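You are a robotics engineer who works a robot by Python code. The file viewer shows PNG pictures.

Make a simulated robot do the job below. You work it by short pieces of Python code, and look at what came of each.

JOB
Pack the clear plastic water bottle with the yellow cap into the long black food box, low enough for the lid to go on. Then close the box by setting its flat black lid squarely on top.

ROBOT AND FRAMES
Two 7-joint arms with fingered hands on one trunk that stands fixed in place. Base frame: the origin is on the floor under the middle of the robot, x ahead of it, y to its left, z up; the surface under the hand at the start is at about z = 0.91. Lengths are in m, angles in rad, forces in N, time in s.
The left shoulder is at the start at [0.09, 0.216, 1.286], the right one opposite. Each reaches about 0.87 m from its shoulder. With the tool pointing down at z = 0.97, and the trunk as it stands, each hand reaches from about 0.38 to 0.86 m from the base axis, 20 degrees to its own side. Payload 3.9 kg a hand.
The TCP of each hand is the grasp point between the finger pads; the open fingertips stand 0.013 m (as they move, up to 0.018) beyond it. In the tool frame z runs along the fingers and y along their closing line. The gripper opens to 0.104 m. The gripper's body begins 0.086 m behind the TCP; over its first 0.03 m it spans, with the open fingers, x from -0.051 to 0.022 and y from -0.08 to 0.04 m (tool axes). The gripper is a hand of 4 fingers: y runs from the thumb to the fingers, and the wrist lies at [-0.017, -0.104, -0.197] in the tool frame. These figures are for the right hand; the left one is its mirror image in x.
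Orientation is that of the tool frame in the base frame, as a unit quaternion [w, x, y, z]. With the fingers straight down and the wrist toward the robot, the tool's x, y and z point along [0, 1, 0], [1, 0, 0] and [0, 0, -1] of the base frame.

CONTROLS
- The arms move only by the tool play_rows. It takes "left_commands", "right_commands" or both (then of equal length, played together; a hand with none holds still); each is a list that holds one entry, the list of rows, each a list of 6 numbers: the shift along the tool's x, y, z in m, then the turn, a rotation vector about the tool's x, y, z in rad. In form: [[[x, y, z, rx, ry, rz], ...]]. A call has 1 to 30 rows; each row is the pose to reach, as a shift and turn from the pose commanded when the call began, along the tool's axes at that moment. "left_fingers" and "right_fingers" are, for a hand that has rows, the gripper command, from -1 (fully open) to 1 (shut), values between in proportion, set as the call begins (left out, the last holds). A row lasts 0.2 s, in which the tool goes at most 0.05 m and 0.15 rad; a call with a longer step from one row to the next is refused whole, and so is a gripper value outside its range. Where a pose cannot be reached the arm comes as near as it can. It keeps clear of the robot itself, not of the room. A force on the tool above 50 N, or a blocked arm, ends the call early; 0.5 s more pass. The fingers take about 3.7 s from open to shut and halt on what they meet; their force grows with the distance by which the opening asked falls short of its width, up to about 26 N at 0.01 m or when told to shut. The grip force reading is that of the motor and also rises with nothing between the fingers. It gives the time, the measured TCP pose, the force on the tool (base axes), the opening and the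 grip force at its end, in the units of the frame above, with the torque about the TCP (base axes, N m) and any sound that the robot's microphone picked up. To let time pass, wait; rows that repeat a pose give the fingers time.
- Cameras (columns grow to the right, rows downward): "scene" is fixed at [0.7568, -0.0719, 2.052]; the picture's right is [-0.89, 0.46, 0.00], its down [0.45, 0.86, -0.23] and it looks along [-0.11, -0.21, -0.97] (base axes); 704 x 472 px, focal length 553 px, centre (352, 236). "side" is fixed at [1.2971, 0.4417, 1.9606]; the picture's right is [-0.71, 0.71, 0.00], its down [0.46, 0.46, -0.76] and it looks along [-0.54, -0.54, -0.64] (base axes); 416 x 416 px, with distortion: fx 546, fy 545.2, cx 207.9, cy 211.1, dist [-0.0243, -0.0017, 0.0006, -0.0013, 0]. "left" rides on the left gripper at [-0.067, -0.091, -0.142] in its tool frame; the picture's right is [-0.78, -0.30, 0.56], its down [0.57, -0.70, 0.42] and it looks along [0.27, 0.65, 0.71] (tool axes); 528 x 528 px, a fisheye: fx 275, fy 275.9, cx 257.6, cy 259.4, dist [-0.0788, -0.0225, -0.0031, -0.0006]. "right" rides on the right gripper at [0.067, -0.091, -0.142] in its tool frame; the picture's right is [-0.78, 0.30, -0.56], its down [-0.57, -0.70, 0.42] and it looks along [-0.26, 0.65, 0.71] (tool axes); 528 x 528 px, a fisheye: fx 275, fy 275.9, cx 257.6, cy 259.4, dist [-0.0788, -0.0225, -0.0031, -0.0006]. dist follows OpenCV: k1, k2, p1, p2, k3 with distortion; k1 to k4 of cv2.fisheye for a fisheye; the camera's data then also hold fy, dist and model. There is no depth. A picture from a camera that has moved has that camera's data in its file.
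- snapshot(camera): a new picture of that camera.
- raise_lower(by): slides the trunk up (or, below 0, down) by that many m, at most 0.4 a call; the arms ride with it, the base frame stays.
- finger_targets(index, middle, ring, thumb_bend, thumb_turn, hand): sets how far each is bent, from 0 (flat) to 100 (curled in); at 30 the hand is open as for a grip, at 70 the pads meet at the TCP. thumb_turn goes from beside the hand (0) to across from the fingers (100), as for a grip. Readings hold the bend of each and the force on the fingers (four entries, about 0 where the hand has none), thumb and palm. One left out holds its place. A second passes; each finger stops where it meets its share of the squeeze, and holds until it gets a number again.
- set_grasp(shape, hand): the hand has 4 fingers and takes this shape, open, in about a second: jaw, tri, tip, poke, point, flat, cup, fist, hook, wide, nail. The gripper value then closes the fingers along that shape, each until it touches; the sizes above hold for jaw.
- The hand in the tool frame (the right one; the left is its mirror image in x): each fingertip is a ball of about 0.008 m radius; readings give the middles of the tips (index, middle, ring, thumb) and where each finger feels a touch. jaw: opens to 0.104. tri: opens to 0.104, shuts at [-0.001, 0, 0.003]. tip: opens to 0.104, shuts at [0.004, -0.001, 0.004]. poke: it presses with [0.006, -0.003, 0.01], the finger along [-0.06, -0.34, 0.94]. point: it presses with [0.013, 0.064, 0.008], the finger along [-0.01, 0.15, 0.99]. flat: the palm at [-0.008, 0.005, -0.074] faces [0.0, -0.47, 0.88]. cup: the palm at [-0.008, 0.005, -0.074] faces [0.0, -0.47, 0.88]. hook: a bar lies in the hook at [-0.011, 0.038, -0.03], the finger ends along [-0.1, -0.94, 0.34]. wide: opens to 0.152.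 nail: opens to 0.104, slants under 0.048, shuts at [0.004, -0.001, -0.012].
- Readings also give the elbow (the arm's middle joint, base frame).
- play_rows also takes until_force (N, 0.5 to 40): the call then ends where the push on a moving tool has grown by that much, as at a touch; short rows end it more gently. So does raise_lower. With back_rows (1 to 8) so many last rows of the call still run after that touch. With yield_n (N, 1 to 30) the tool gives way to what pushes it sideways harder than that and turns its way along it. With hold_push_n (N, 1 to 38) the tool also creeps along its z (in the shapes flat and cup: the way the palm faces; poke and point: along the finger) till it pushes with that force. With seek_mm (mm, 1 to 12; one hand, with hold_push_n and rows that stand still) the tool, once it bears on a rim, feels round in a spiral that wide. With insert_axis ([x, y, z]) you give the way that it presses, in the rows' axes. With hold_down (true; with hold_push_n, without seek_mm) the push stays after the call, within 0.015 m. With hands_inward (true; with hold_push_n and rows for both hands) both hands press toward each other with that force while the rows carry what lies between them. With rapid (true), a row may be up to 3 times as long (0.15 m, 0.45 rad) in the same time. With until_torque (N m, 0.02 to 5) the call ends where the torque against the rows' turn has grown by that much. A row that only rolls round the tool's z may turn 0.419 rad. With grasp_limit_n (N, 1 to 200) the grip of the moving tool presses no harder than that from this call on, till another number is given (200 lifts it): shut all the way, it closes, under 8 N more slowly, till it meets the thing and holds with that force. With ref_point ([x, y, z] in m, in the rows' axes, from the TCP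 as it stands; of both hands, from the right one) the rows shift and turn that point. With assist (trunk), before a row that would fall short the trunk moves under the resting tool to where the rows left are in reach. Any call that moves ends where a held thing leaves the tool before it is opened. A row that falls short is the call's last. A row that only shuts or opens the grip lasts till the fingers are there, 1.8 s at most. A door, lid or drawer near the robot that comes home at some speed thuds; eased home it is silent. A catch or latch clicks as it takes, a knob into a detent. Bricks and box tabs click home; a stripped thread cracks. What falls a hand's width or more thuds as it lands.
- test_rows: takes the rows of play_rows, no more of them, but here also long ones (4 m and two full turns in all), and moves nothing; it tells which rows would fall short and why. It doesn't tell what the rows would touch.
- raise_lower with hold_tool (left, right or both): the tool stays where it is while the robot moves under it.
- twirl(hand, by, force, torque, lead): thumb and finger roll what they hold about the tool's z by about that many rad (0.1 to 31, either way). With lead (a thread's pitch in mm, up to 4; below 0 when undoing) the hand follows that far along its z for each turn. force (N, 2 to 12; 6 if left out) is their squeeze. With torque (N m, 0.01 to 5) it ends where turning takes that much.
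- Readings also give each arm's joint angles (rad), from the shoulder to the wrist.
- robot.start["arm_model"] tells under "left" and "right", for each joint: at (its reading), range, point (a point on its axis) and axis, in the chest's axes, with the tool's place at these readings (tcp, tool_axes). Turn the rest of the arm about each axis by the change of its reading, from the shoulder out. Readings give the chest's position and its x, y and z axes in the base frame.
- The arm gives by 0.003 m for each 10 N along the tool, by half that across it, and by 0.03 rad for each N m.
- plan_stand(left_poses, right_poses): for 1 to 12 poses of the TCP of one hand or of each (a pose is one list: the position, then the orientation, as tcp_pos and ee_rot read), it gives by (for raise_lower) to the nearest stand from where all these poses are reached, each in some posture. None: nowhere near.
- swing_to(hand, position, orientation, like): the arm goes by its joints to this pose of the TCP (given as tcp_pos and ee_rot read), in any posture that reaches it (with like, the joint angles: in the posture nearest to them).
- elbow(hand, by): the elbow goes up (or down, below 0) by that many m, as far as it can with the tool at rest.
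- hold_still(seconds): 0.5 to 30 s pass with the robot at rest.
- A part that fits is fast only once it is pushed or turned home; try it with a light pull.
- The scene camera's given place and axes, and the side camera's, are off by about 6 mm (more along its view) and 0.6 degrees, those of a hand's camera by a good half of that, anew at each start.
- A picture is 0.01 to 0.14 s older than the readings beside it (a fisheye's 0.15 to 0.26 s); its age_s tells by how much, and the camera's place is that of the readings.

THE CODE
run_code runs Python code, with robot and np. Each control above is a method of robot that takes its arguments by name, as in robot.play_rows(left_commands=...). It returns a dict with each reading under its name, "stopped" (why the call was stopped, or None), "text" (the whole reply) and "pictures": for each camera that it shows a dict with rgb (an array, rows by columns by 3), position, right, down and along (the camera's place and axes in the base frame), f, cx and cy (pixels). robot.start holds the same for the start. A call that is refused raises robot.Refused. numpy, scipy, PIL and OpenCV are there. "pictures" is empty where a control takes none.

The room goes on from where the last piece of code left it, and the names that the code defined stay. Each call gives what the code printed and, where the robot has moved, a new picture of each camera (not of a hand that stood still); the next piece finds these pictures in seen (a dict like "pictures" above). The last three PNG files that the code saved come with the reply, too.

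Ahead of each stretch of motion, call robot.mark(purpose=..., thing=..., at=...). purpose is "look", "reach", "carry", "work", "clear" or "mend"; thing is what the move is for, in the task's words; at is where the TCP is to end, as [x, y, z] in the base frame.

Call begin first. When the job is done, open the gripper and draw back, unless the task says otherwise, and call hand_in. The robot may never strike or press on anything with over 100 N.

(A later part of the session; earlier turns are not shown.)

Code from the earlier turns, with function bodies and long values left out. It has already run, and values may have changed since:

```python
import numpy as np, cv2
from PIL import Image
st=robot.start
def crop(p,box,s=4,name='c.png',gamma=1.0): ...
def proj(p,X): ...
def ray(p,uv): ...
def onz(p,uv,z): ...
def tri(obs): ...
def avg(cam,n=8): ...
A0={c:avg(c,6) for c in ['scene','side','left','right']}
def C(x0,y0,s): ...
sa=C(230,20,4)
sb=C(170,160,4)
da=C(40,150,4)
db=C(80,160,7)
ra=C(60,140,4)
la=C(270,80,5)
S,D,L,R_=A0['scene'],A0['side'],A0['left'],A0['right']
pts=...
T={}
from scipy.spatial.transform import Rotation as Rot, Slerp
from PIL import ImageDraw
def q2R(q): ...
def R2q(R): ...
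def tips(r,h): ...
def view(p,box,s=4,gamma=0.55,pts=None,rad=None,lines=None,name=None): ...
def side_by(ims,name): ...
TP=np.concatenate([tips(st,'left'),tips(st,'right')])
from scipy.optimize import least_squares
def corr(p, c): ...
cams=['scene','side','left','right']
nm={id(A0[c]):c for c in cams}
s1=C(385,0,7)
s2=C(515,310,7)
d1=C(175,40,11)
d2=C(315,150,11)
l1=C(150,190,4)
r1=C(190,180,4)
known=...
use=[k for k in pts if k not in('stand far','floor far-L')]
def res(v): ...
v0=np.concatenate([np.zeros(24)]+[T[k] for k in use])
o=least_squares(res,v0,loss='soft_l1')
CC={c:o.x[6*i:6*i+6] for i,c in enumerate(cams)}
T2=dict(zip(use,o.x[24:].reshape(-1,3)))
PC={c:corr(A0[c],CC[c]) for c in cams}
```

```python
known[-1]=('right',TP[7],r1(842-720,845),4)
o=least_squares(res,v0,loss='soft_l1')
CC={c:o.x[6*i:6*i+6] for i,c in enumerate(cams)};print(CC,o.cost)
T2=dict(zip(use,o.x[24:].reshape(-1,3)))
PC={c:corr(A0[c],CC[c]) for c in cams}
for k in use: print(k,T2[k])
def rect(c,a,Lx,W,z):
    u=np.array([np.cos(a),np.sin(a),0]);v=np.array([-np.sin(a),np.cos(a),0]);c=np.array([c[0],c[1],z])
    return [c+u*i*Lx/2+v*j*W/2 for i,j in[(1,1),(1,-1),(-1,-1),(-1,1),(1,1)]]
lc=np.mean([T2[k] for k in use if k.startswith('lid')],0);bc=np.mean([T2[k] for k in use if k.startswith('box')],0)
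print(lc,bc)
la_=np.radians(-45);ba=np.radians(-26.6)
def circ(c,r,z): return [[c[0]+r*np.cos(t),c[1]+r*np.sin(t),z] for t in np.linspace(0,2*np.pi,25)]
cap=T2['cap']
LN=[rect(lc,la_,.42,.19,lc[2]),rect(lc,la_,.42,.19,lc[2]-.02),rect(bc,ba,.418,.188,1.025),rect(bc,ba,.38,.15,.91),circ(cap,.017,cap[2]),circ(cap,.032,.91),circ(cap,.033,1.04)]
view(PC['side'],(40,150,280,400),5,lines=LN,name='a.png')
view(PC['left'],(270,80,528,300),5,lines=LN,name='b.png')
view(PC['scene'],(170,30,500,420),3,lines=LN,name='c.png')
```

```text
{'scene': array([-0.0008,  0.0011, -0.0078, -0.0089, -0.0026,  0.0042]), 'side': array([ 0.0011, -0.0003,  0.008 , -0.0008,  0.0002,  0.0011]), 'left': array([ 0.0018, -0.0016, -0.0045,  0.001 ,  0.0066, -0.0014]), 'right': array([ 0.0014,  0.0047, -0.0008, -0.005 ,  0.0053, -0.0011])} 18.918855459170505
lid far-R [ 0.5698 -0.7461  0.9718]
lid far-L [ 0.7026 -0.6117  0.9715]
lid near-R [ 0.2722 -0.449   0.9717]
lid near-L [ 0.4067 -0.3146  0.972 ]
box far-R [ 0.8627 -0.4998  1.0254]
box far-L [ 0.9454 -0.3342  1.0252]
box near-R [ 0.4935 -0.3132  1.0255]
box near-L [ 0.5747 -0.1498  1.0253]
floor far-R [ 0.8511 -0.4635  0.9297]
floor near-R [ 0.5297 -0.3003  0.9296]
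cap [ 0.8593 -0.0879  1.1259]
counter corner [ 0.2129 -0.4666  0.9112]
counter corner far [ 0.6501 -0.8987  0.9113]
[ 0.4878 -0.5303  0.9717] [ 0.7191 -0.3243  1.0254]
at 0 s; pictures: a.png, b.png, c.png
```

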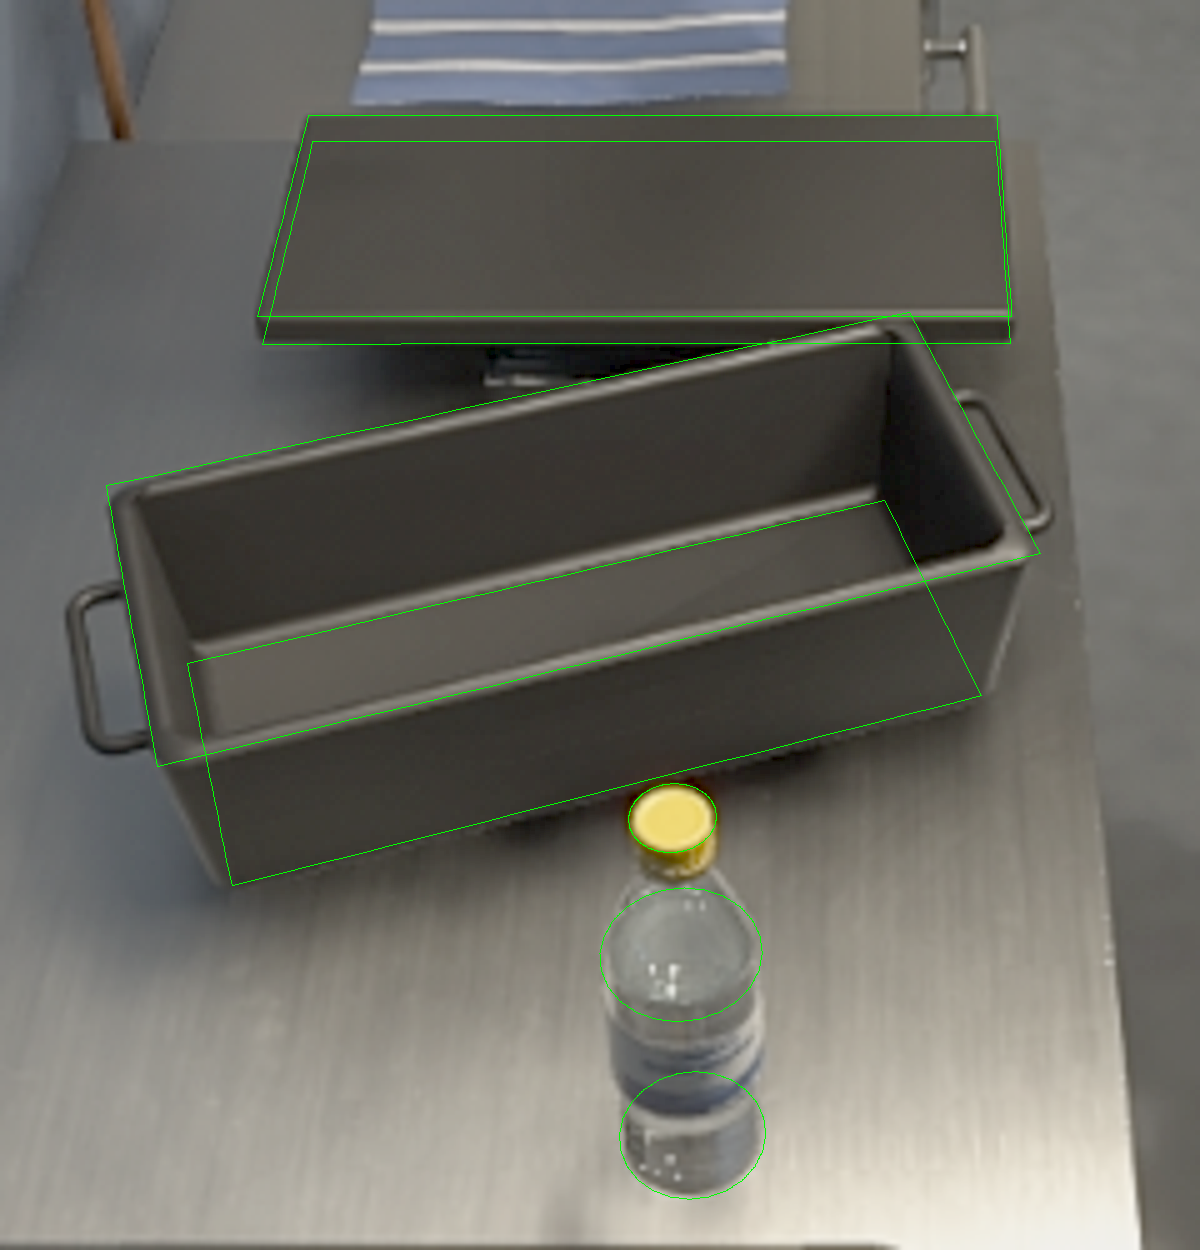

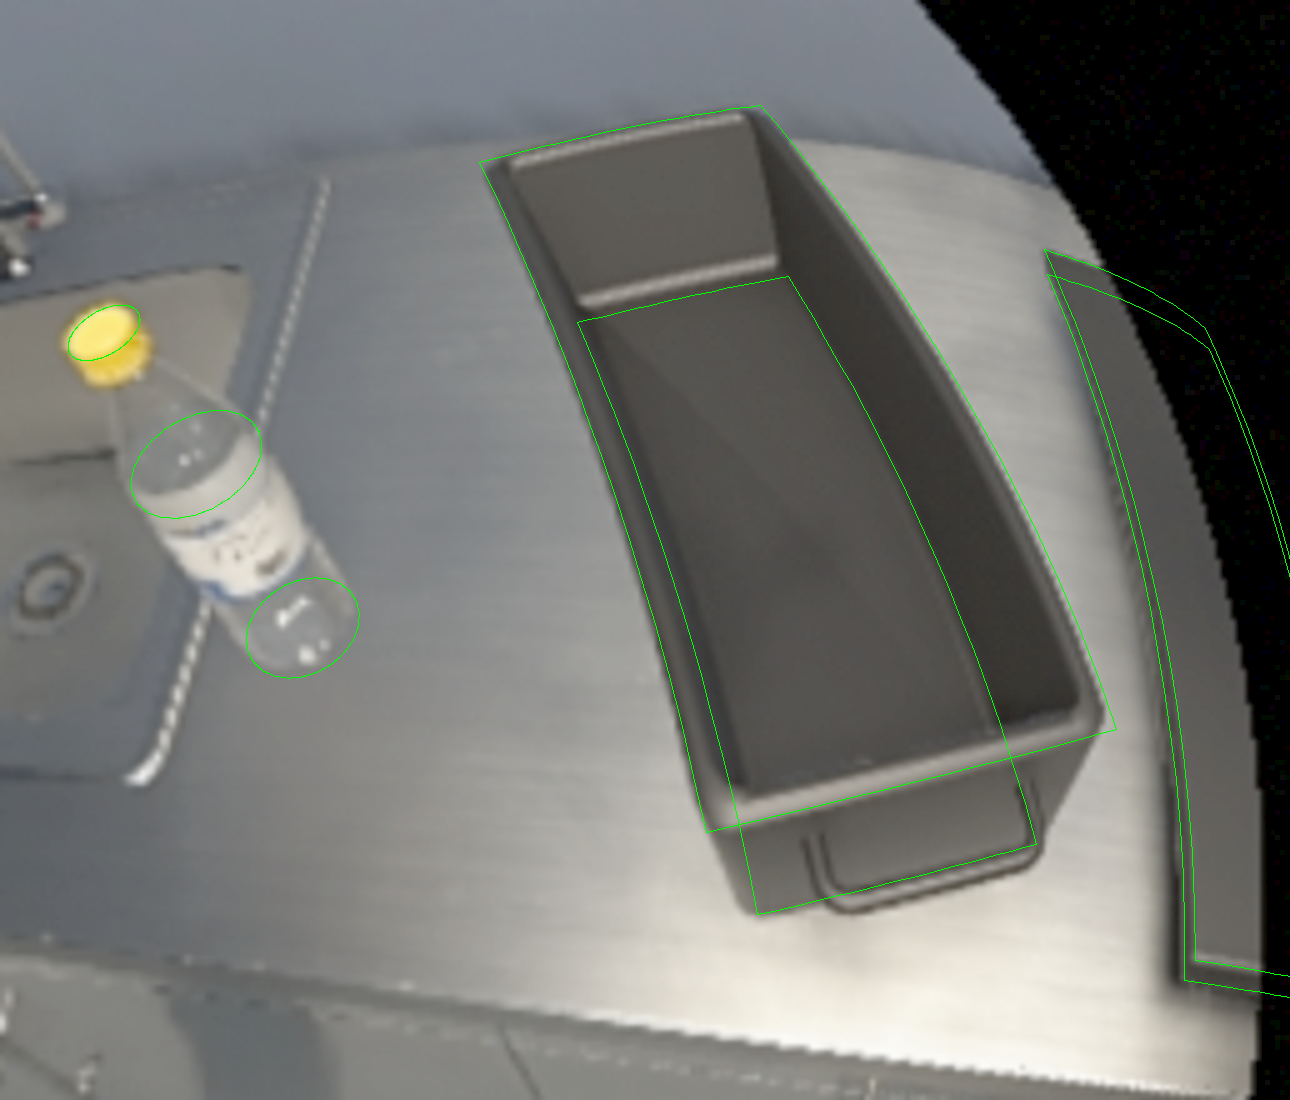

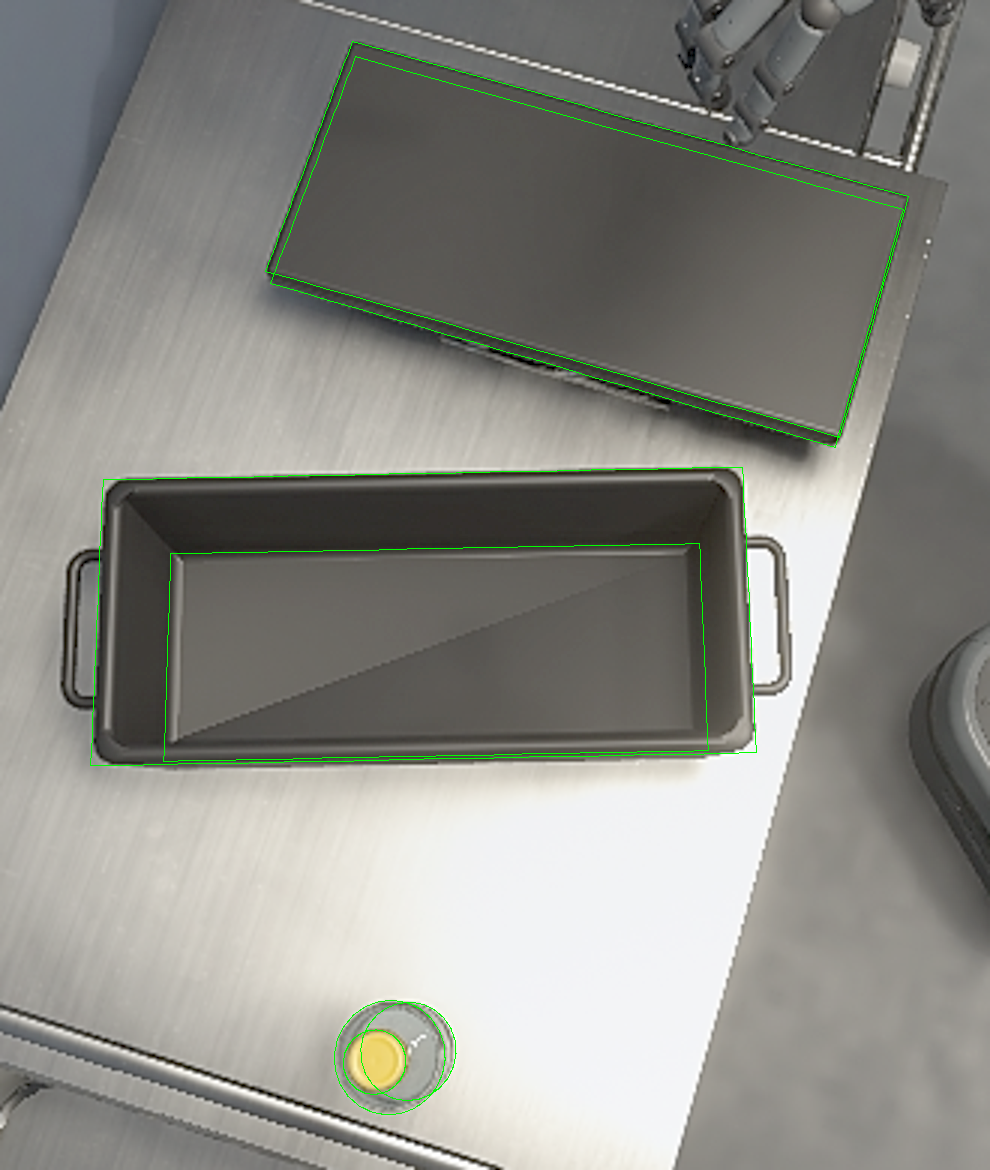

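```python
AM=st['arm_model']
def fk(h,q,cz=1.2637,full=False):
    m=AM[h];R=np.eye(3);t=np.zeros(3);Ps=[];As=[]
    for i in range(7):
        a=np.array(m['axis'][i]);a=a/np.linalg.norm(a);p=np.array(m['point'][i])
        Ps.append(R@p+t);As.append(R@a)
        Ri=Rot.from_rotvec(a*(q[i]-m['at'][i])).as_matrix()
        t=t+R@(p-Ri@p);R=R@Ri
    c=np.array([0.0002,-0.0007,cz])
    pos=R@np.array(m['tcp'])+t+c;Rt=R@np.array(m['tool_axes']).T
    if full: return pos,Rt,np.array(Ps)+c,np.array(As)
    return pos,Rt
def ik(h,pos,Rt,q0,cz=1.2637,it=60,marg=0.03):
    rg=np.array(AM[h]['range']);q=np.clip(np.array(q0,float),rg[:,0]+marg,rg[:,1]-marg)
    for _ in range(it):
        p,R,Ps,As=fk(h,q,cz,True)
        e=np.concatenate([pos-p,0.3*Rot.from_matrix(Rt@R.T).as_rotvec()])
        if np.linalg.norm(e)<2e-4:break
        J=np.concatenate([np.cross(As,p-Ps).T,0.3*As.T])
        free=np.ones(7,bool)
        for _2 in range(3):
            Jf=J*free
            dq=Jf.T@np.linalg.solve(Jf@Jf.T+2e-4*np.eye(6),e)
            bad=((q>=rg[:,1]-marg-1e-6)&(dq>0))|((q<=rg[:,0]+marg+1e-6)&(dq<0))
            if not bad.any():break
            free&=~bad
        dq*=min(1,0.3/max(np.abs(dq).max(),1e-9))
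        q=np.clip(q+dq,rg[:,0]+marg,rg[:,1]-marg)
    return q,float(np.linalg.norm(e))
def Rz(a): return Rot.from_rotvec([0,0,np.radians(a)]).as_matrix()
def Ry(a): return Rot.from_rotvec([0,np.radians(a),0]).as_matrix()
def Rx(a): return Rot.from_rotvec([np.radians(a),0,0]).as_matrix()
def sols(h,pos,Rt,cz,n=25,seed=0):
    rs=np.random.RandomState(seed);rg=np.array(AM[h]['range']);out=[]
    for _ in range(n):
        q,e=ik(h,np.array(pos),Rt,rs.uniform(rg[:,0],rg[:,1]),cz)
        if e<1e-3: out.append(q)
    return out
for h in('left','right'):
    p,R,Ps,As=fk(h,st[h+'_joint angles'],full=True);print(h,p,Ps,(Ps-p)@R)
HS=np.array([[0,0,1],[0,-1,0],[1,0,0]],float).T  # right handshake: x up, z forward
bot=np.array([0.859,-0.088,1.01])
import time
for yaw in(10,20,30,40):
  for cz in(1.2637,1.16,1.06):
    t0=time.time()
    ss=sols('right',bot,Rz(yaw)@HS,cz,10)
    print(yaw,cz,len(ss),round(time.time()-t0,1))
    for q in ss[:4]:
        Ps=fk('right',q,cz,True)[2];print('   ',q.round(2),Ps[3].round(2),Ps[5].round(2))
```

```text
left [0.473  0.0307 1.2928] [[0.07   0.153  1.2638]
 [0.0903 0.2154 1.2866]
 [0.153  0.2688 1.3138]
 [0.3127 0.3707 1.3911]
 [0.3617 0.2826 1.4423]
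 [0.3686 0.0475 1.4893]
 [0.4017 0.0475 1.4454]] [[ 0.1231 -0.4027  0.0292]
 [ 0.1855 -0.3823  0.0063]
 [ 0.2387 -0.3196 -0.021 ]
 [ 0.3402 -0.1597 -0.0987]
 [ 0.2519 -0.1109 -0.1497]
 [ 0.0168 -0.1045 -0.1965]
 [ 0.0168 -0.0714 -0.1526]]
right [ 0.4278 -0.4051  1.3286] [[ 0.07   -0.1541  1.2638]
 [ 0.0702 -0.2236  1.2638]
 [ 0.0705 -0.3103  1.2651]
 [ 0.0921 -0.5124  1.2891]
 [ 0.1712 -0.5228  1.3693]
 [ 0.3231 -0.4218  1.525 ]
 [ 0.3564 -0.4218  1.4811]] [[ 0.2509 -0.3579  0.0643]
 [ 0.1814 -0.3577  0.0643]
 [ 0.0947 -0.3574  0.0631]
 [-0.1073 -0.3357  0.0391]
 [-0.1177 -0.2566 -0.0411]
 [-0.0167 -0.1045 -0.1965]
 [-0.0167 -0.0713 -0.1526]]
10 1.2637 0 0.2
10 1.16 4 0.1
    [ 1.08 -0.33  0.88  0.52 -2.61 -0.65 -2.78] [ 0.32 -0.11  1.03] [ 0.65 -0.02  0.99]
    [ 1.18  0.19 -1.29  0.55 -0.42 -1.09 -2.75] [ 0.35 -0.19  1.06] [ 0.65 -0.02  0.99]
    [ 1.03 -0.07 -0.21  0.41 -1.46 -0.87 -2.88] [ 0.33 -0.15  1.03] [ 0.65 -0.02  0.99]
    [ 1.1  -0.35  1.    0.55 -2.74 -0.62 -2.75] [ 0.31 -0.1   1.03] [ 0.65 -0.02  0.99]
10 1.06 4 0.1
    [ 1.69  0.39 -1.71  0.83 -2.82  1.18  0.22] [ 0.38 -0.2   1.11] [ 0.65 -0.02  0.99]
    [ 1.35  0.39 -1.41  0.86 -0.13 -1.22 -2.88] [ 0.37 -0.23  1.02] [ 0.65 -0.02  0.99]
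    [ 1.26  0.33 -1.2   0.82 -0.31 -1.18 -2.97] [ 0.37 -0.22  0.99] [ 0.65 -0.02  0.99]
    [ 1.69  0.39 -1.7   0.83 -2.83  1.19  0.22] [ 0.38 -0.2   1.11] [ 0.65 -0.02  0.99]
20 1.2637 0 0.1
20 1.16 4 0.1
    [ 0.97 -0.37  0.86  0.76 -2.74 -0.32 -2.69] [ 0.3  -0.1   1.01] [ 0.64 -0.06  0.99]
    [ 1.09  0.33 -1.18  0.74 -0.58 -0.93 -2.77] [ 0.35 -0.24  1.05] [ 0.64 -0.06  0.99]
    [ 0.91  0.05 -0.36  0.65 -1.31 -0.7  -2.96] [ 0.32 -0.19  1.  ] [ 0.64 -0.06  0.99]
    [ 0.97 -0.37  0.86  0.77 -2.73 -0.32 -2.7 ] [ 0.3  -0.1   1.01] [ 0.64 -0.06  0.99]
20 1.06 7 0.1
    [ 1.75  0.5  -1.84  0.99 -2.82  1.03  0.34] [ 0.38 -0.23  1.13] [ 0.64 -0.06  0.99]
    [ 0.97  0.1  -0.39  0.87 -0.96 -0.8   2.97] [ 0.33 -0.2   0.92] [ 0.64 -0.06  0.99]
    [ 0.99 -0.27  0.38  0.84 -1.66 -0.5   2.86] [ 0.31 -0.11  0.92] [ 0.64 -0.06  0.99]
    [ 1.28  0.51 -1.34  1.01 -0.24 -1.05 -2.89] [ 0.37 -0.27  1.01] [ 0.64 -0.06  0.99]
30 1.2637 6 0.1
    [ 0.9  -0.05  0.41  0.39 -2.83 -0.39 -2.09] [ 0.32 -0.18  1.1 ] [ 0.64 -0.1   0.99]
    [ 1.11 -0.3   1.02  0.48 -0.07  0.35  0.82] [ 0.32 -0.11  1.14] [ 0.64 -0.1   0.99]
    [ 1.01  0.14 -0.91  0.25 -1.4  -0.59 -2.19] [ 0.34 -0.19  1.12] [ 0.64 -0.1   0.99]
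    [ 1.18 -0.3   1.24  0.41 -0.35  0.4   0.91] [ 0.33 -0.11  1.15] [ 0.64 -0.1   0.99]
30 1.16 4 0.1
    [ 0.87 -0.29  0.68  0.88 -2.83 -0.07 -2.45] [ 0.29 -0.13  0.99] [ 0.64 -0.1   0.99]
    [ 1.    0.4  -1.03  0.81 -0.76 -0.71 -2.75] [ 0.34 -0.27  1.03] [ 0.64 -0.1   0.99]
    [ 0.85  0.15 -0.41  0.75 -1.25 -0.51 -2.95] [ 0.32 -0.22  0.99] [ 0.64 -0.1   0.99]
    [ 0.87 -0.29  0.68  0.88 -2.83 -0.07 -2.45] [ 0.29 -0.13  0.99] [ 0.64 -0.1   0.99]
30 1.06 6 0.1
    [ 0.94  0.28 -0.57  0.99 -0.72 -0.67  2.97] [ 0.34 -0.24  0.92] [ 0.64 -0.1   0.99]
    [ 1.01 -0.36  0.59  0.93 -1.44 -0.24  2.45] [ 0.3  -0.1   0.92] [ 0.64 -0.1   0.99]
    [ 1.21  0.6  -1.26  1.07 -0.34 -0.83 -2.88] [ 0.36 -0.3   1.  ] [ 0.64 -0.1   0.99]
    [ 1.   -0.35  0.57  0.93 -1.43 -0.25  2.46] [ 0.3  -0.1   0.92] [ 0.64 -0.1   0.99]
40 1.2637 6 0.1
    [ 0.97  0.22 -0.61  0.32 -2.06 -0.4  -1.84] [ 0.34 -0.22  1.12] [ 0.64 -0.13  0.99]
    [ 0.86 -0.15  0.3   0.74  0.84  0.09  0.51] [ 0.3  -0.15  1.09] [ 0.64 -0.13  0.99]
    [ 0.98  0.23 -0.71  0.31 -1.95 -0.42 -1.85] [ 0.34 -0.22  1.13] [ 0.64 -0.13  0.99]
    [ 0.95 -0.21  0.51  0.55  0.05  0.21  1.12] [ 0.31 -0.14  1.11] [ 0.64 -0.13  0.99]
40 1.16 7 0.1
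    [ 0.79  0.01  0.24  0.9  -2.83  0.08 -1.96] [ 0.3  -0.2   0.97] [ 0.64 -0.13  0.99]
    [ 0.97 -0.37  0.67  0.95 -0.13 -0.12  1.09] [ 0.3  -0.1   1.01] [ 0.64 -0.13  0.99]
    [ 0.93  0.41 -0.81  0.79 -1.07 -0.41 -2.65] [ 0.33 -0.28  1.02] [ 0.64 -0.13  0.99]
    [ 0.96 -0.35  0.62  0.92 -0.28 -0.09  1.28] [ 0.3  -0.1   1.01] [ 0.64 -0.13  0.99]
40 1.06 8 0.1
    [ 0.95 -0.26  0.71  1.08 -2.83  0.31 -2.44] [ 0.31 -0.13  0.9 ] [ 0.64 -0.13  0.99]
    [ 0.94  0.4  -0.63  1.03 -0.59 -0.48  2.97] [ 0.33 -0.28  0.93] [ 0.64 -0.13  0.99]
    [ 1.05 -0.37  0.6   1.07 -0.4  -0.3   1.4 ] [ 0.31 -0.09  0.93] [ 0.64 -0.13  0.99]
    [ 1.13  0.63 -1.12  1.06 -0.48 -0.57 -2.89] [ 0.35 -0.32  0.99] [ 0.64 -0.13  0.99]
at 0 s; pictures: none, as the robot has not moved
```

```python
from scipy.interpolate import CubicSpline
from scipy.spatial.transform import RotationSpline
last=st
CMD={h:(np.array(st[h+'_tcp_pos']),q2R(st[h+'_ee_rot'])) for h in('left','right')}
def rows_of(h,poses):
    p0,R0=CMD[h]
    return [[float(v) for v in np.concatenate([R0.T@(p-p0),Rot.from_matrix(R0.T@R).as_rotvec()])] for p,R in poses]
def path(way,dl=0.035,da=0.11,ease=True,n=None):
    P=np.array([w[0] for w in way],float);Rs=Rot.from_matrix([w[1] for w in way])
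    seg=[max(np.linalg.norm(P[i+1]-P[i])/dl,(Rs[i].inv()*Rs[i+1]).magnitude()/da,1e-3) for i in range(len(P)-1)]
    s=np.concatenate([[0],np.cumsum(seg)])
    cs=CubicSpline(s,P,bc_type='natural');rs=RotationSpline(s,Rs) if len(P)>2 else Slerp(s,Rs)
    u=np.linspace(0,s[-1],400);Pu=cs(u);Ru=rs(u)
    d=np.maximum(np.linalg.norm(np.diff(Pu,axis=0),axis=1)/dl,(Ru[:-1].inv()*Ru[1:]).magnitude()/da)+1e-9
    c=np.concatenate([[0],np.cumsum(d)])
    N=n or int(np.ceil(c[-1]))+(2 if ease else 0)
    w=np.ones(N)
    if ease and N>=4: w[0]=w[-1]=.35;w[1]=w[-2]=.72
    t=np.cumsum(w)/w.sum()*c[-1]
    uu=np.clip(np.interp(t,c,u),0,s[-1])
    return [(cs(x),rs(x).as_matrix()) for x in uu]
def pose7(p,R): return [float(v) for v in p]+R2q(R)
ub=np.array([np.cos(ba),np.sin(ba),0]);vb=np.array([-np.sin(ba),np.cos(ba),0]);ez=np.array([0,0,1.])
ul=np.array([np.cos(la_),np.sin(la_),0]);vl=np.array([-np.sin(la_),np.cos(la_),0])
def dbox(X):
    d=np.atleast_2d(X)-np.array([bc[0],bc[1],.97]);q=np.abs(np.stack([d@ub,d@vb,d[:,2]],1))-[.21,.095,.061]
    return np.linalg.norm(np.maximum(q,0),axis=1)
def armpts(Ps): return np.concatenate([np.linspace(Ps[i],Ps[i+1],12) for i in range(1,6)])
for yaw,pit in[(15,20),(20,20),(25,20),(20,25),(25,25),(30,25)]:
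    Rg=Rz(yaw)@Ry(pit)@HS;pg=np.array([.859,-.088,1.015])+Rg[:,2]*.008
    print(yaw,pit,robot.plan_stand(right_poses=[pose7(pg,Rg)])['text'][:200])
    for cz in(1.2637,1.2,1.15):
        q,e=ik('right',pg,Rg,[1.2,0.3,-1.2,.6,-.8,-.6,-2.6],cz);Ps=fk('right',q,cz,True)[2]
        print('   ',cz,round(e,4),q.round(2),Ps[3].round(2),Ps[5].round(2),dbox(armpts(Ps)).min().round(3))
Rg=Rz(20)@Ry(22)@HS;pg=np.array([.859,-.088,1.015])+Rg[:,2]*.008
pre=pg-Rg[:,2]*.08+ez*.04
pp=path([CMD['right'],(pre,Rg),(pg,Rg)]);print(len(pp))
r=robot.test_rows(right_commands=[rows_of('right',pp)]);print(r)
```

```text
15 20 by: None
    1.2637 0.0001 [ 1.22  0.14 -1.61  0.43  0.08 -0.88 -2.97] [ 0.35 -0.18  1.16] [ 0.66 -0.03  1.06] 0.08
    1.2 0.0001 [ 1.39  0.35 -1.76  0.8   0.3  -1.03 -2.97] [ 0.37 -0.22  1.16] [ 0.66 -0.03  1.06] 0.07
    1.15 0.0002 [ 1.53  0.43 -1.85  0.94  0.44 -1.06 -2.97] [ 0.38 -0.23  1.15] [ 0.66 -0.03  1.06] 0.068
20 20 by: -0.2
    1.2637 0.0001 [ 1.19  0.24 -1.56  0.58 -0.02 -0.85 -2.97] [ 0.36 -0.21  1.16] [ 0.65 -0.05  1.06] 0.066
    1.2 0.0 [ 1.37  0.42 -1.73  0.87  0.22 -0.96 -2.97] [ 0.37 -0.24  1.16] [ 0.65 -0.05  1.06] 0.061
    1.15 0.0001 [ 1.52  0.5  -1.83  1.01  0.37 -0.99 -2.97] [ 0.38 -0.25  1.15] [ 0.65 -0.05  1.06] 0.06
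25 20 by: -0.2
    1.2637 0.0001 [ 1.17  0.32 -1.52  0.65 -0.1  -0.77 -2.97] [ 0.36 -0.23  1.16] [ 0.65 -0.07  1.06] 0.057
    1.2 0.0 [ 1.35  0.48 -1.71  0.92  0.15 -0.87 -2.97] [ 0.37 -0.26  1.16] [ 0.65 -0.07  1.06] 0.056
    1.15 0.0001 [ 1.5   0.55 -1.82  1.05  0.29 -0.9  -2.97] [ 0.38 -0.27  1.16] [ 0.65 -0.07  1.06] 0.055
20 25 by: -0.2
    1.2637 0.0 [ 1.34  0.29 -1.88  0.68  0.34 -0.86 -2.97] [ 0.37 -0.21  1.2 ] [ 0.66 -0.05  1.08] 0.088
    1.2 0.0 [ 1.52  0.42 -1.97  0.92  0.49 -0.93 -2.97] [ 0.38 -0.23  1.19] [ 0.66 -0.05  1.08] 0.086
    1.15 0.0001 [ 1.67  0.47 -2.07  1.04  0.62 -0.93 -2.97] [ 0.38 -0.24  1.19] [ 0.66 -0.05  1.08] 0.086
25 25 by: -0.2
    1.2637 0.0001 [ 1.32  0.36 -1.83  0.75  0.23 -0.79 -2.97] [ 0.37 -0.23  1.2 ] [ 0.65 -0.07  1.08] 0.08
    1.2 0.0 [ 1.5   0.48 -1.94  0.97  0.4  -0.85 -2.97] [ 0.38 -0.25  1.2 ] [ 0.65 -0.07  1.08] 0.079
    1.15 0.0 [ 1.65  0.53 -2.04  1.08  0.53 -0.85 -2.97] [ 0.38 -0.25  1.19] [ 0.65 -0.07  1.08] 0.079
30 25 by: -0.2
    1.2637 0.0 [ 1.29  0.41 -1.78  0.78  0.14 -0.71 -2.97] [ 0.37 -0.25  1.2 ] [ 0.65 -0.09  1.08] 0.075
    1.2 0.0001 [ 1.48  0.53 -1.92  1.    0.31 -0.76 -2.97] [ 0.38 -0.27  1.2 ] [ 0.65 -0.09  1.08] 0.074
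    1.15 0.0 [ 1.64  0.58 -2.02  1.1   0.45 -0.76 -2.97] [ 0.38 -0.27  1.19] [ 0.65 -0.09  1.08] 0.074
22
{'stopped': None, 'text': 'every row is in reach\nright fingertips at the last pose, as now bent (base frame): [[0.893, -0.138, 1.021], [0.886, -0.142, 0.999], [0.873, -0.145, 0.978], [0.846, -0.028, 1.01]]', 'every row is in reach': '', 'right fingertips at the last pose, as now bent (base frame)': [[0.893, -0.138, 1.021], [0.886, -0.142, 0.999], [0.873, -0.145, 0.978], [0.846, -0.028, 1.01]], 'pictures': {}}
at 0 s; pictures: scene, side
```

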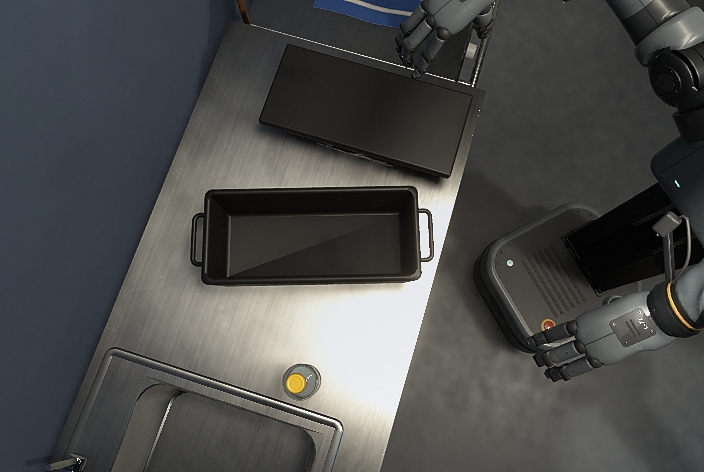

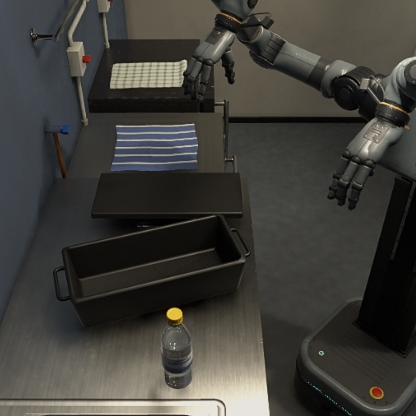

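```python
UP=np.array([[0,-1,0],[0,0,-1],[1,0,0]],float).T   # fingers under
DN=np.array([[0,1,0],[0,0,1],[1,0,0]],float).T   # thumb under
pl=np.array([lc[0],lc[1],0])-ul*.18; pb=np.array([bc[0],bc[1],0])-ub*.25
for nme,M,dz in(('fingers under',UP,.025),('thumb under',DN,-.025)):
  for h in('left',):
    for cz in(1.2637,1.2):
        ss=sols(h,pl+ez*(.962+dz),Rz(-45)@M,cz,20)
        print(nme,h,cz,len(ss))
        for q in ss[:8]:
            q2,e=ik(h,pb+ez*(1.04+dz),Rz(-26.6)@M,q,cz)
            print('   ',q.round(2),fk(h,q,cz,True)[2][3].round(2),'->',q2.round(2),round(e,3))
    print(robot.plan_stand(left_poses=[pose7(pl+ez*(.962+dz)-ul*.06,Rz(-45)@M),pose7(pl+ez*(.962+dz),Rz(-45)@M),pose7(pl+ez*(1.07+dz),Rz(-45)@M),pose7(pb+ez*(1.04+dz),Rz(-26.6)@M),pose7(pb+ez*(1.04+dz)-ub*.06,Rz(-26.6)@M)])['text'])
    print(robot.plan_stand(right_poses=[pose7(pl+ez*(.962+dz)-ul*.06,Rz(-45)@M),pose7(pl+ez*(.962+dz),Rz(-45)@M),pose7(pl+ez*(1.07+dz),Rz(-45)@M),pose7(pb+ez*(1.04+dz),Rz(-26.6)@M),pose7(pb+ez*(1.04+dz)-ub*.06,Rz(-26.6)@M)])['text'])
    pp=path([CMD['left'],(pl+ez*(.962+dz)-ul*.06,Rz(-45)@M)],da=.13)
    print(len(pp),robot.test_rows(left_commands=[rows_of('left',pp)])['text'])
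```

```text
fingers under left 1.2637 12
    [ 1.77 -0.37 -1.62  1.18 -2.48  0.95  1.61] [0.29 0.01 1.27] -> [ 1.85  0.25 -1.64  1.71 -2.39  1.11  1.75] 0.0
    [ 0.78 -0.37 -1.54  1.28 -0.12 -1.14 -1.92] [0.23 0.07 1.07] -> [ 0.75  0.06 -1.25  1.81 -0.09 -1.44 -2.02] 0.0
    [ 1.75 -0.37 -1.61  1.18 -2.5   0.96  1.59] [0.3  0.01 1.26] -> [ 1.82  0.25 -1.62  1.71 -2.4   1.12  1.74] 0.0
    [ 0.79 -0.37 -1.54  1.28 -0.12 -1.14 -1.91] [0.23 0.07 1.07] -> [ 0.75  0.06 -1.25  1.81 -0.09 -1.44 -2.01] 0.0
    [ 1.3  -0.33 -1.4   1.24 -2.83  1.1   1.27] [0.3  0.05 1.17] -> [ 1.33  0.26 -1.28  1.76 -2.7   1.34  1.34] 0.0
    [ 1.32 -0.33 -1.41  1.24 -2.81  1.1   1.29] [0.3  0.05 1.18] -> [ 1.36  0.27 -1.29  1.76 -2.68  1.34  1.36] 0.0
    [ 0.79 -0.37 -1.54  1.28 -0.12 -1.14 -1.91] [0.23 0.07 1.07] -> [ 0.75  0.06 -1.25  1.81 -0.09 -1.44 -2.01] 0.0
    [ 1.33 -0.33 -1.42  1.24 -2.81  1.09  1.29] [0.3  0.05 1.18] -> [ 1.36  0.27 -1.3   1.76 -2.68  1.33  1.37] 0.0
fingers under left 1.2 11
    [ 2.49 -0.37 -1.79  1.22 -1.9   0.63  1.86] [ 0.21 -0.03  1.33] -> [ 2.55  0.14 -1.99  1.7  -1.91  0.65  2.02] 0.0
    [ 0.91 -0.37 -1.45  1.4  -0.01 -1.27 -1.96] [0.25 0.06 1.03] -> [ 0.86  0.03 -1.16  1.88  0.01 -1.58 -2.06] 0.0
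    [ 0.91 -0.37 -1.45  1.4  -0.01 -1.27 -1.96] [0.25 0.06 1.03] -> [ 0.86  0.03 -1.16  1.88  0.01 -1.58 -2.06] 0.0
    [ 1.29 -0.3  -1.24  1.35 -2.82  1.22  1.13] [0.31 0.06 1.11] -> [ 1.27  0.25 -1.07  1.81 -2.69  1.47  1.16] 0.0
    [ 1.28 -0.3  -1.24  1.35 -2.83  1.22  1.12] [0.31 0.06 1.11] -> [ 1.26  0.24 -1.06  1.81 -2.69  1.48  1.16] 0.0
    [ 0.91 -0.37 -1.45  1.4  -0.01 -1.27 -1.96] [0.25 0.06 1.03] -> [ 0.86  0.03 -1.16  1.88  0.01 -1.58 -2.06] 0.0
    [ 1.28 -0.3  -1.24  1.35 -2.83  1.22  1.12] [0.31 0.06 1.11] -> [ 1.26  0.24 -1.06  1.81 -2.7   1.48  1.15] 0.0
    [ 1.28 -0.3  -1.24  1.35 -2.83  1.22  1.12] [0.31 0.06 1.11] -> [ 1.26  0.24 -1.06  1.81 -2.7   1.48  1.15] 0.0
by: None
by: 0.1
22 every row is in reach
left fingertips at the last pose, as now bent (base frame): [[0.33, -0.352, 0.927], [0.314, -0.369, 0.926], [0.294, -0.384, 0.926], [0.32, -0.36, 1.046]]
thumb under left 1.2637 0
thumb under left 1.2 0
by: None
by: 0.0
18 left hand would fall short: row 11, 12, 13, 14, 15, 16, 17, 18 (row 11: the arm would meet the robot's body; short by 0.019 m and 0.052 rad; the last pose is in reach with the trunk moved by -0.55 m; with assist the robot looks for a place from which the rows are in reach)
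left fingertips at the last pose, as now bent (base frame): [[0.313, -0.369, 0.995], [0.33, -0.354, 0.996], [0.344, -0.334, 0.996], [0.32, -0.359, 0.876]]
at 0 s; pictures: scene, side
```

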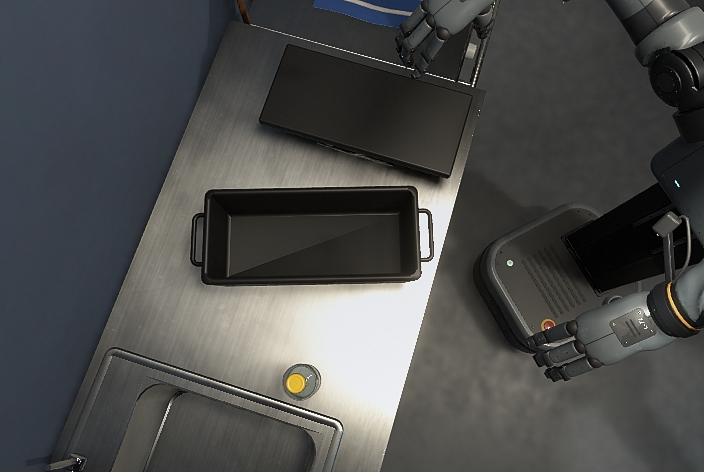

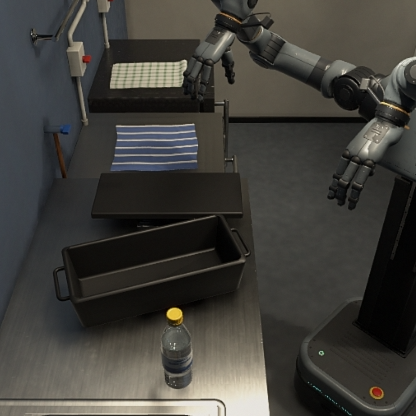

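```python
def handcloud(h='right'):
    H=[]
    for x in(.012,-.011,-.035):
        for y,z in[(.06,.003),(.063,-.02),(.06,-.04),(.043,-.06),(.025,-.08)]:H.append([x,y,z,.012])
    for y,z in[(-.06,0),(-.058,-.02),(-.055,-.04),(-.045,-.065),(-.035,-.09)]:H.append([0,y,z,.014])
    for x in(.005,-.033):H+= [[x,0,-.095,.018],[x,-.03,-.11,.02]]
    H+=[[-.017,-.07,-.15,.042],[-.017,-.104,-.197,.045],[.067,-.091,-.142,.025]]
    H=np.array(H)
    if h=='left':H[:,0]*=-1
    return H
def dbottle(X):
    r=np.hypot(X[:,0]-.8593,X[:,1]+.0879);rb=np.interp(X[:,2],[.9,1.055,1.10,1.126],[.033,.033,.017,.017])
    return np.hypot(np.maximum(r-rb,0),np.maximum(X[:,2]-1.126,0))
H=handcloud()
Rg=Rz(20)@Ry(24)@HS
hz=Rz(20)[:,0]
pg=np.array([.8593,-.0879,1.016])+hz*.008
pre=pg-hz*.075+ez*.06
mid=np.array([.66,-.19,1.19])
R0=CMD['right'][1];Rm=Slerp([0,1],Rot.from_matrix([R0,Rg]))(.68).as_matrix()
pp=path([CMD['right'],(mid,Rm),(pre,Rg)],dl=.04)
pp2=path([(pre,Rg),(pg,Rg)],dl=.02)
q=np.array(st['right_joint angles'])
for p,R in pp+pp2:
    X=p+H[:,:3]@R.T
    q,e=ik('right',p,R,q);Ps=fk('right',q,full=True)[2]
    print(p.round(3),(dbox(X)-H[:,3]).min().round(3),(dbottle(X)-H[:,3]).min().round(3),q.round(2),round(e,3),dbox(armpts(Ps)).min().round(3))
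print(len(pp),len(pp2),robot.test_rows(right_commands=[rows_of('right',pp+pp2)])['text'])
# placing pose: bottle frame B: x=bottle axis (to cap), z= approach
Bg=Rz(20)@HS
Bp=np.stack([-ub,np.cross(-ez,-ub),-ez],1)
for tilt in(0,8):
    Rp=Bp@Rx(tilt)@Bg.T@Rg
    pl_=np.array([bc[0],bc[1],.95])
    print(tilt,'wrist across',(Rp@np.array([-.017,-.104,-.197]))@vb)
    w=[(mid,Rm),(pre,Rg),(pg,Rg),(pg+ez*.06,Rg),(np.array([.79,-.2,1.14]),Slerp([0,1],Rot.from_matrix([Rg,Rp]))(.5).as_matrix()),(pl_+ez*.15,Rp),(pl_,Rp)]
    print(robot.test_rows(right_commands=[rows_of('right',w)])['text'])
```

```text
[ 0.435 -0.397  1.324] 0.286 0.483 [ 0.01  1.58  0.76  1.75 -1.54  1.68 -2.91] 0.0 0.473
[ 0.45  -0.381  1.317] 0.278 0.462 [ 0.02  1.59  0.72  1.79 -1.54  1.6  -2.8 ] 0.0 0.458
[ 0.471 -0.358  1.306] 0.267 0.433 [ 0.02  1.6   0.65  1.83 -1.56  1.49 -2.65] 0.0 0.436
[ 0.493 -0.336  1.295] 0.249 0.405 [ 0.03  1.64  0.57  1.88 -1.58  1.37 -2.49] 0.0 0.414
[ 0.514 -0.314  1.284] 0.233 0.377 [ 0.05  1.7   0.48  1.91 -1.6   1.24 -2.31] 0.0 0.391
[ 0.537 -0.292  1.272] 0.218 0.348 [ 0.08  1.82  0.34  1.94 -1.6   1.07 -2.11] 0.0 0.369
[ 0.559 -0.271  1.259] 0.204 0.319 [ 0.04  2.1   0.2   1.95 -1.53  0.78 -1.87] 0.0 0.346
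[ 0.582 -0.25   1.244] 0.188 0.29 [-0.13  2.34  0.26  1.93 -1.55  0.59 -1.58] 0.0 0.324
[ 0.606 -0.23   1.229] 0.173 0.26 [-0.27  2.53  0.33  1.9  -1.68  0.49 -1.2 ] 0.0 0.3
[ 0.631 -0.211  1.211] 0.154 0.229 [-0.52  2.54  0.59  1.85 -1.93  0.6  -0.89] 0.0 0.274
[ 0.657 -0.192  1.192] 0.133 0.197 [-0.85  2.54  0.92  1.79 -2.14  0.75 -0.7 ] 0.0 0.246
[ 0.684 -0.174  1.171] 0.108 0.165 [-1.12  2.54  1.18  1.74 -2.31  0.85 -0.59] 0.015 0.222
[ 0.712 -0.158  1.149] 0.083 0.133 [-1.12  2.54  1.15  1.76 -2.37  0.82 -0.43] 0.055 0.208
[ 0.739 -0.142  1.125] 0.062 0.104 [-1.12  2.54  1.12  1.77 -2.42  0.8  -0.3 ] 0.096 0.198
[ 0.767 -0.127  1.102] 0.051 0.079 [-1.12  2.54  1.1   1.77 -2.44  0.78 -0.18] 0.137 0.191
[ 0.787 -0.116  1.084] 0.047 0.061 [-1.12  2.54  1.08  1.77 -2.45  0.77 -0.11] 0.167 0.186
[ 0.796 -0.111  1.076] 0.048 0.05 [-1.12  2.54  1.08  1.77 -2.46  0.76 -0.08] 0.182 0.184
[ 0.801 -0.109  1.072] 0.049 0.044 [-1.12  2.54  1.07  1.77 -2.46  0.76 -0.08] 0.188 0.183
[ 0.811 -0.105  1.064] 0.054 0.035 [-1.12  2.54  1.06  1.76 -2.46  0.74 -0.08] 0.199 0.182
[ 0.825 -0.1    1.052] 0.062 0.023 [-1.12  2.54  1.05  1.76 -2.46  0.72 -0.07] 0.216 0.179
[ 0.838 -0.095  1.04 ] 0.071 0.017 [-1.12  2.54  1.06  1.85 -2.63  0.81  0.1 ] 0.237 0.173
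[ 0.852 -0.091  1.028] 0.081 0.013 [-1.12  2.54  1.06  1.84 -2.63  0.8   0.1 ] 0.254 0.173
[ 0.862 -0.087  1.02 ] 0.084 0.013 [-1.12  2.54  1.05  1.84 -2.63  0.79  0.1 ] 0.266 0.172
[ 0.867 -0.085  1.016] 0.085 0.012 [-1.12  2.54  1.05  1.83 -2.63  0.79  0.1 ] 0.272 0.172
17 7 every row is in reach
right fingertips at the last pose, as now bent (base frame): [[0.894, -0.138, 1.025], [0.886, -0.142, 1.003], [0.873, -0.145, 0.983], [0.847, -0.028, 1.014]]
0 wrist across -0.104
right hand would fall short: row 6, 7 (row 6: joint 3, 5 at its end (1 is at the shoulder); short by 0.033 m and 0.279 rad; another posture of the arm reaches the last pose; with assist the robot looks for a place from which the rows are in reach)
right fingertips at the last pose, as now bent (base frame): [[0.736, -0.267, 0.942], [0.756, -0.276, 0.95], [0.774, -0.286, 0.964], [0.692, -0.378, 0.949]]
8 wrist across -0.07697879557198095
right hand would fall short: row 6, 7 (row 6: joint 3, 5 at its end (1 is at the shoulder); short by 0.072 m and 0.646 rad; another posture of the arm reaches the last pose; with assist the robot looks for a place from which the rows are in reach)
right fingertips at the last pose, as now bent (base frame): [[0.736, -0.268, 0.934], [0.756, -0.276, 0.942], [0.774, -0.284, 0.955], [0.692, -0.377, 0.957]]
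at 0 s; pictures: scene, side
```

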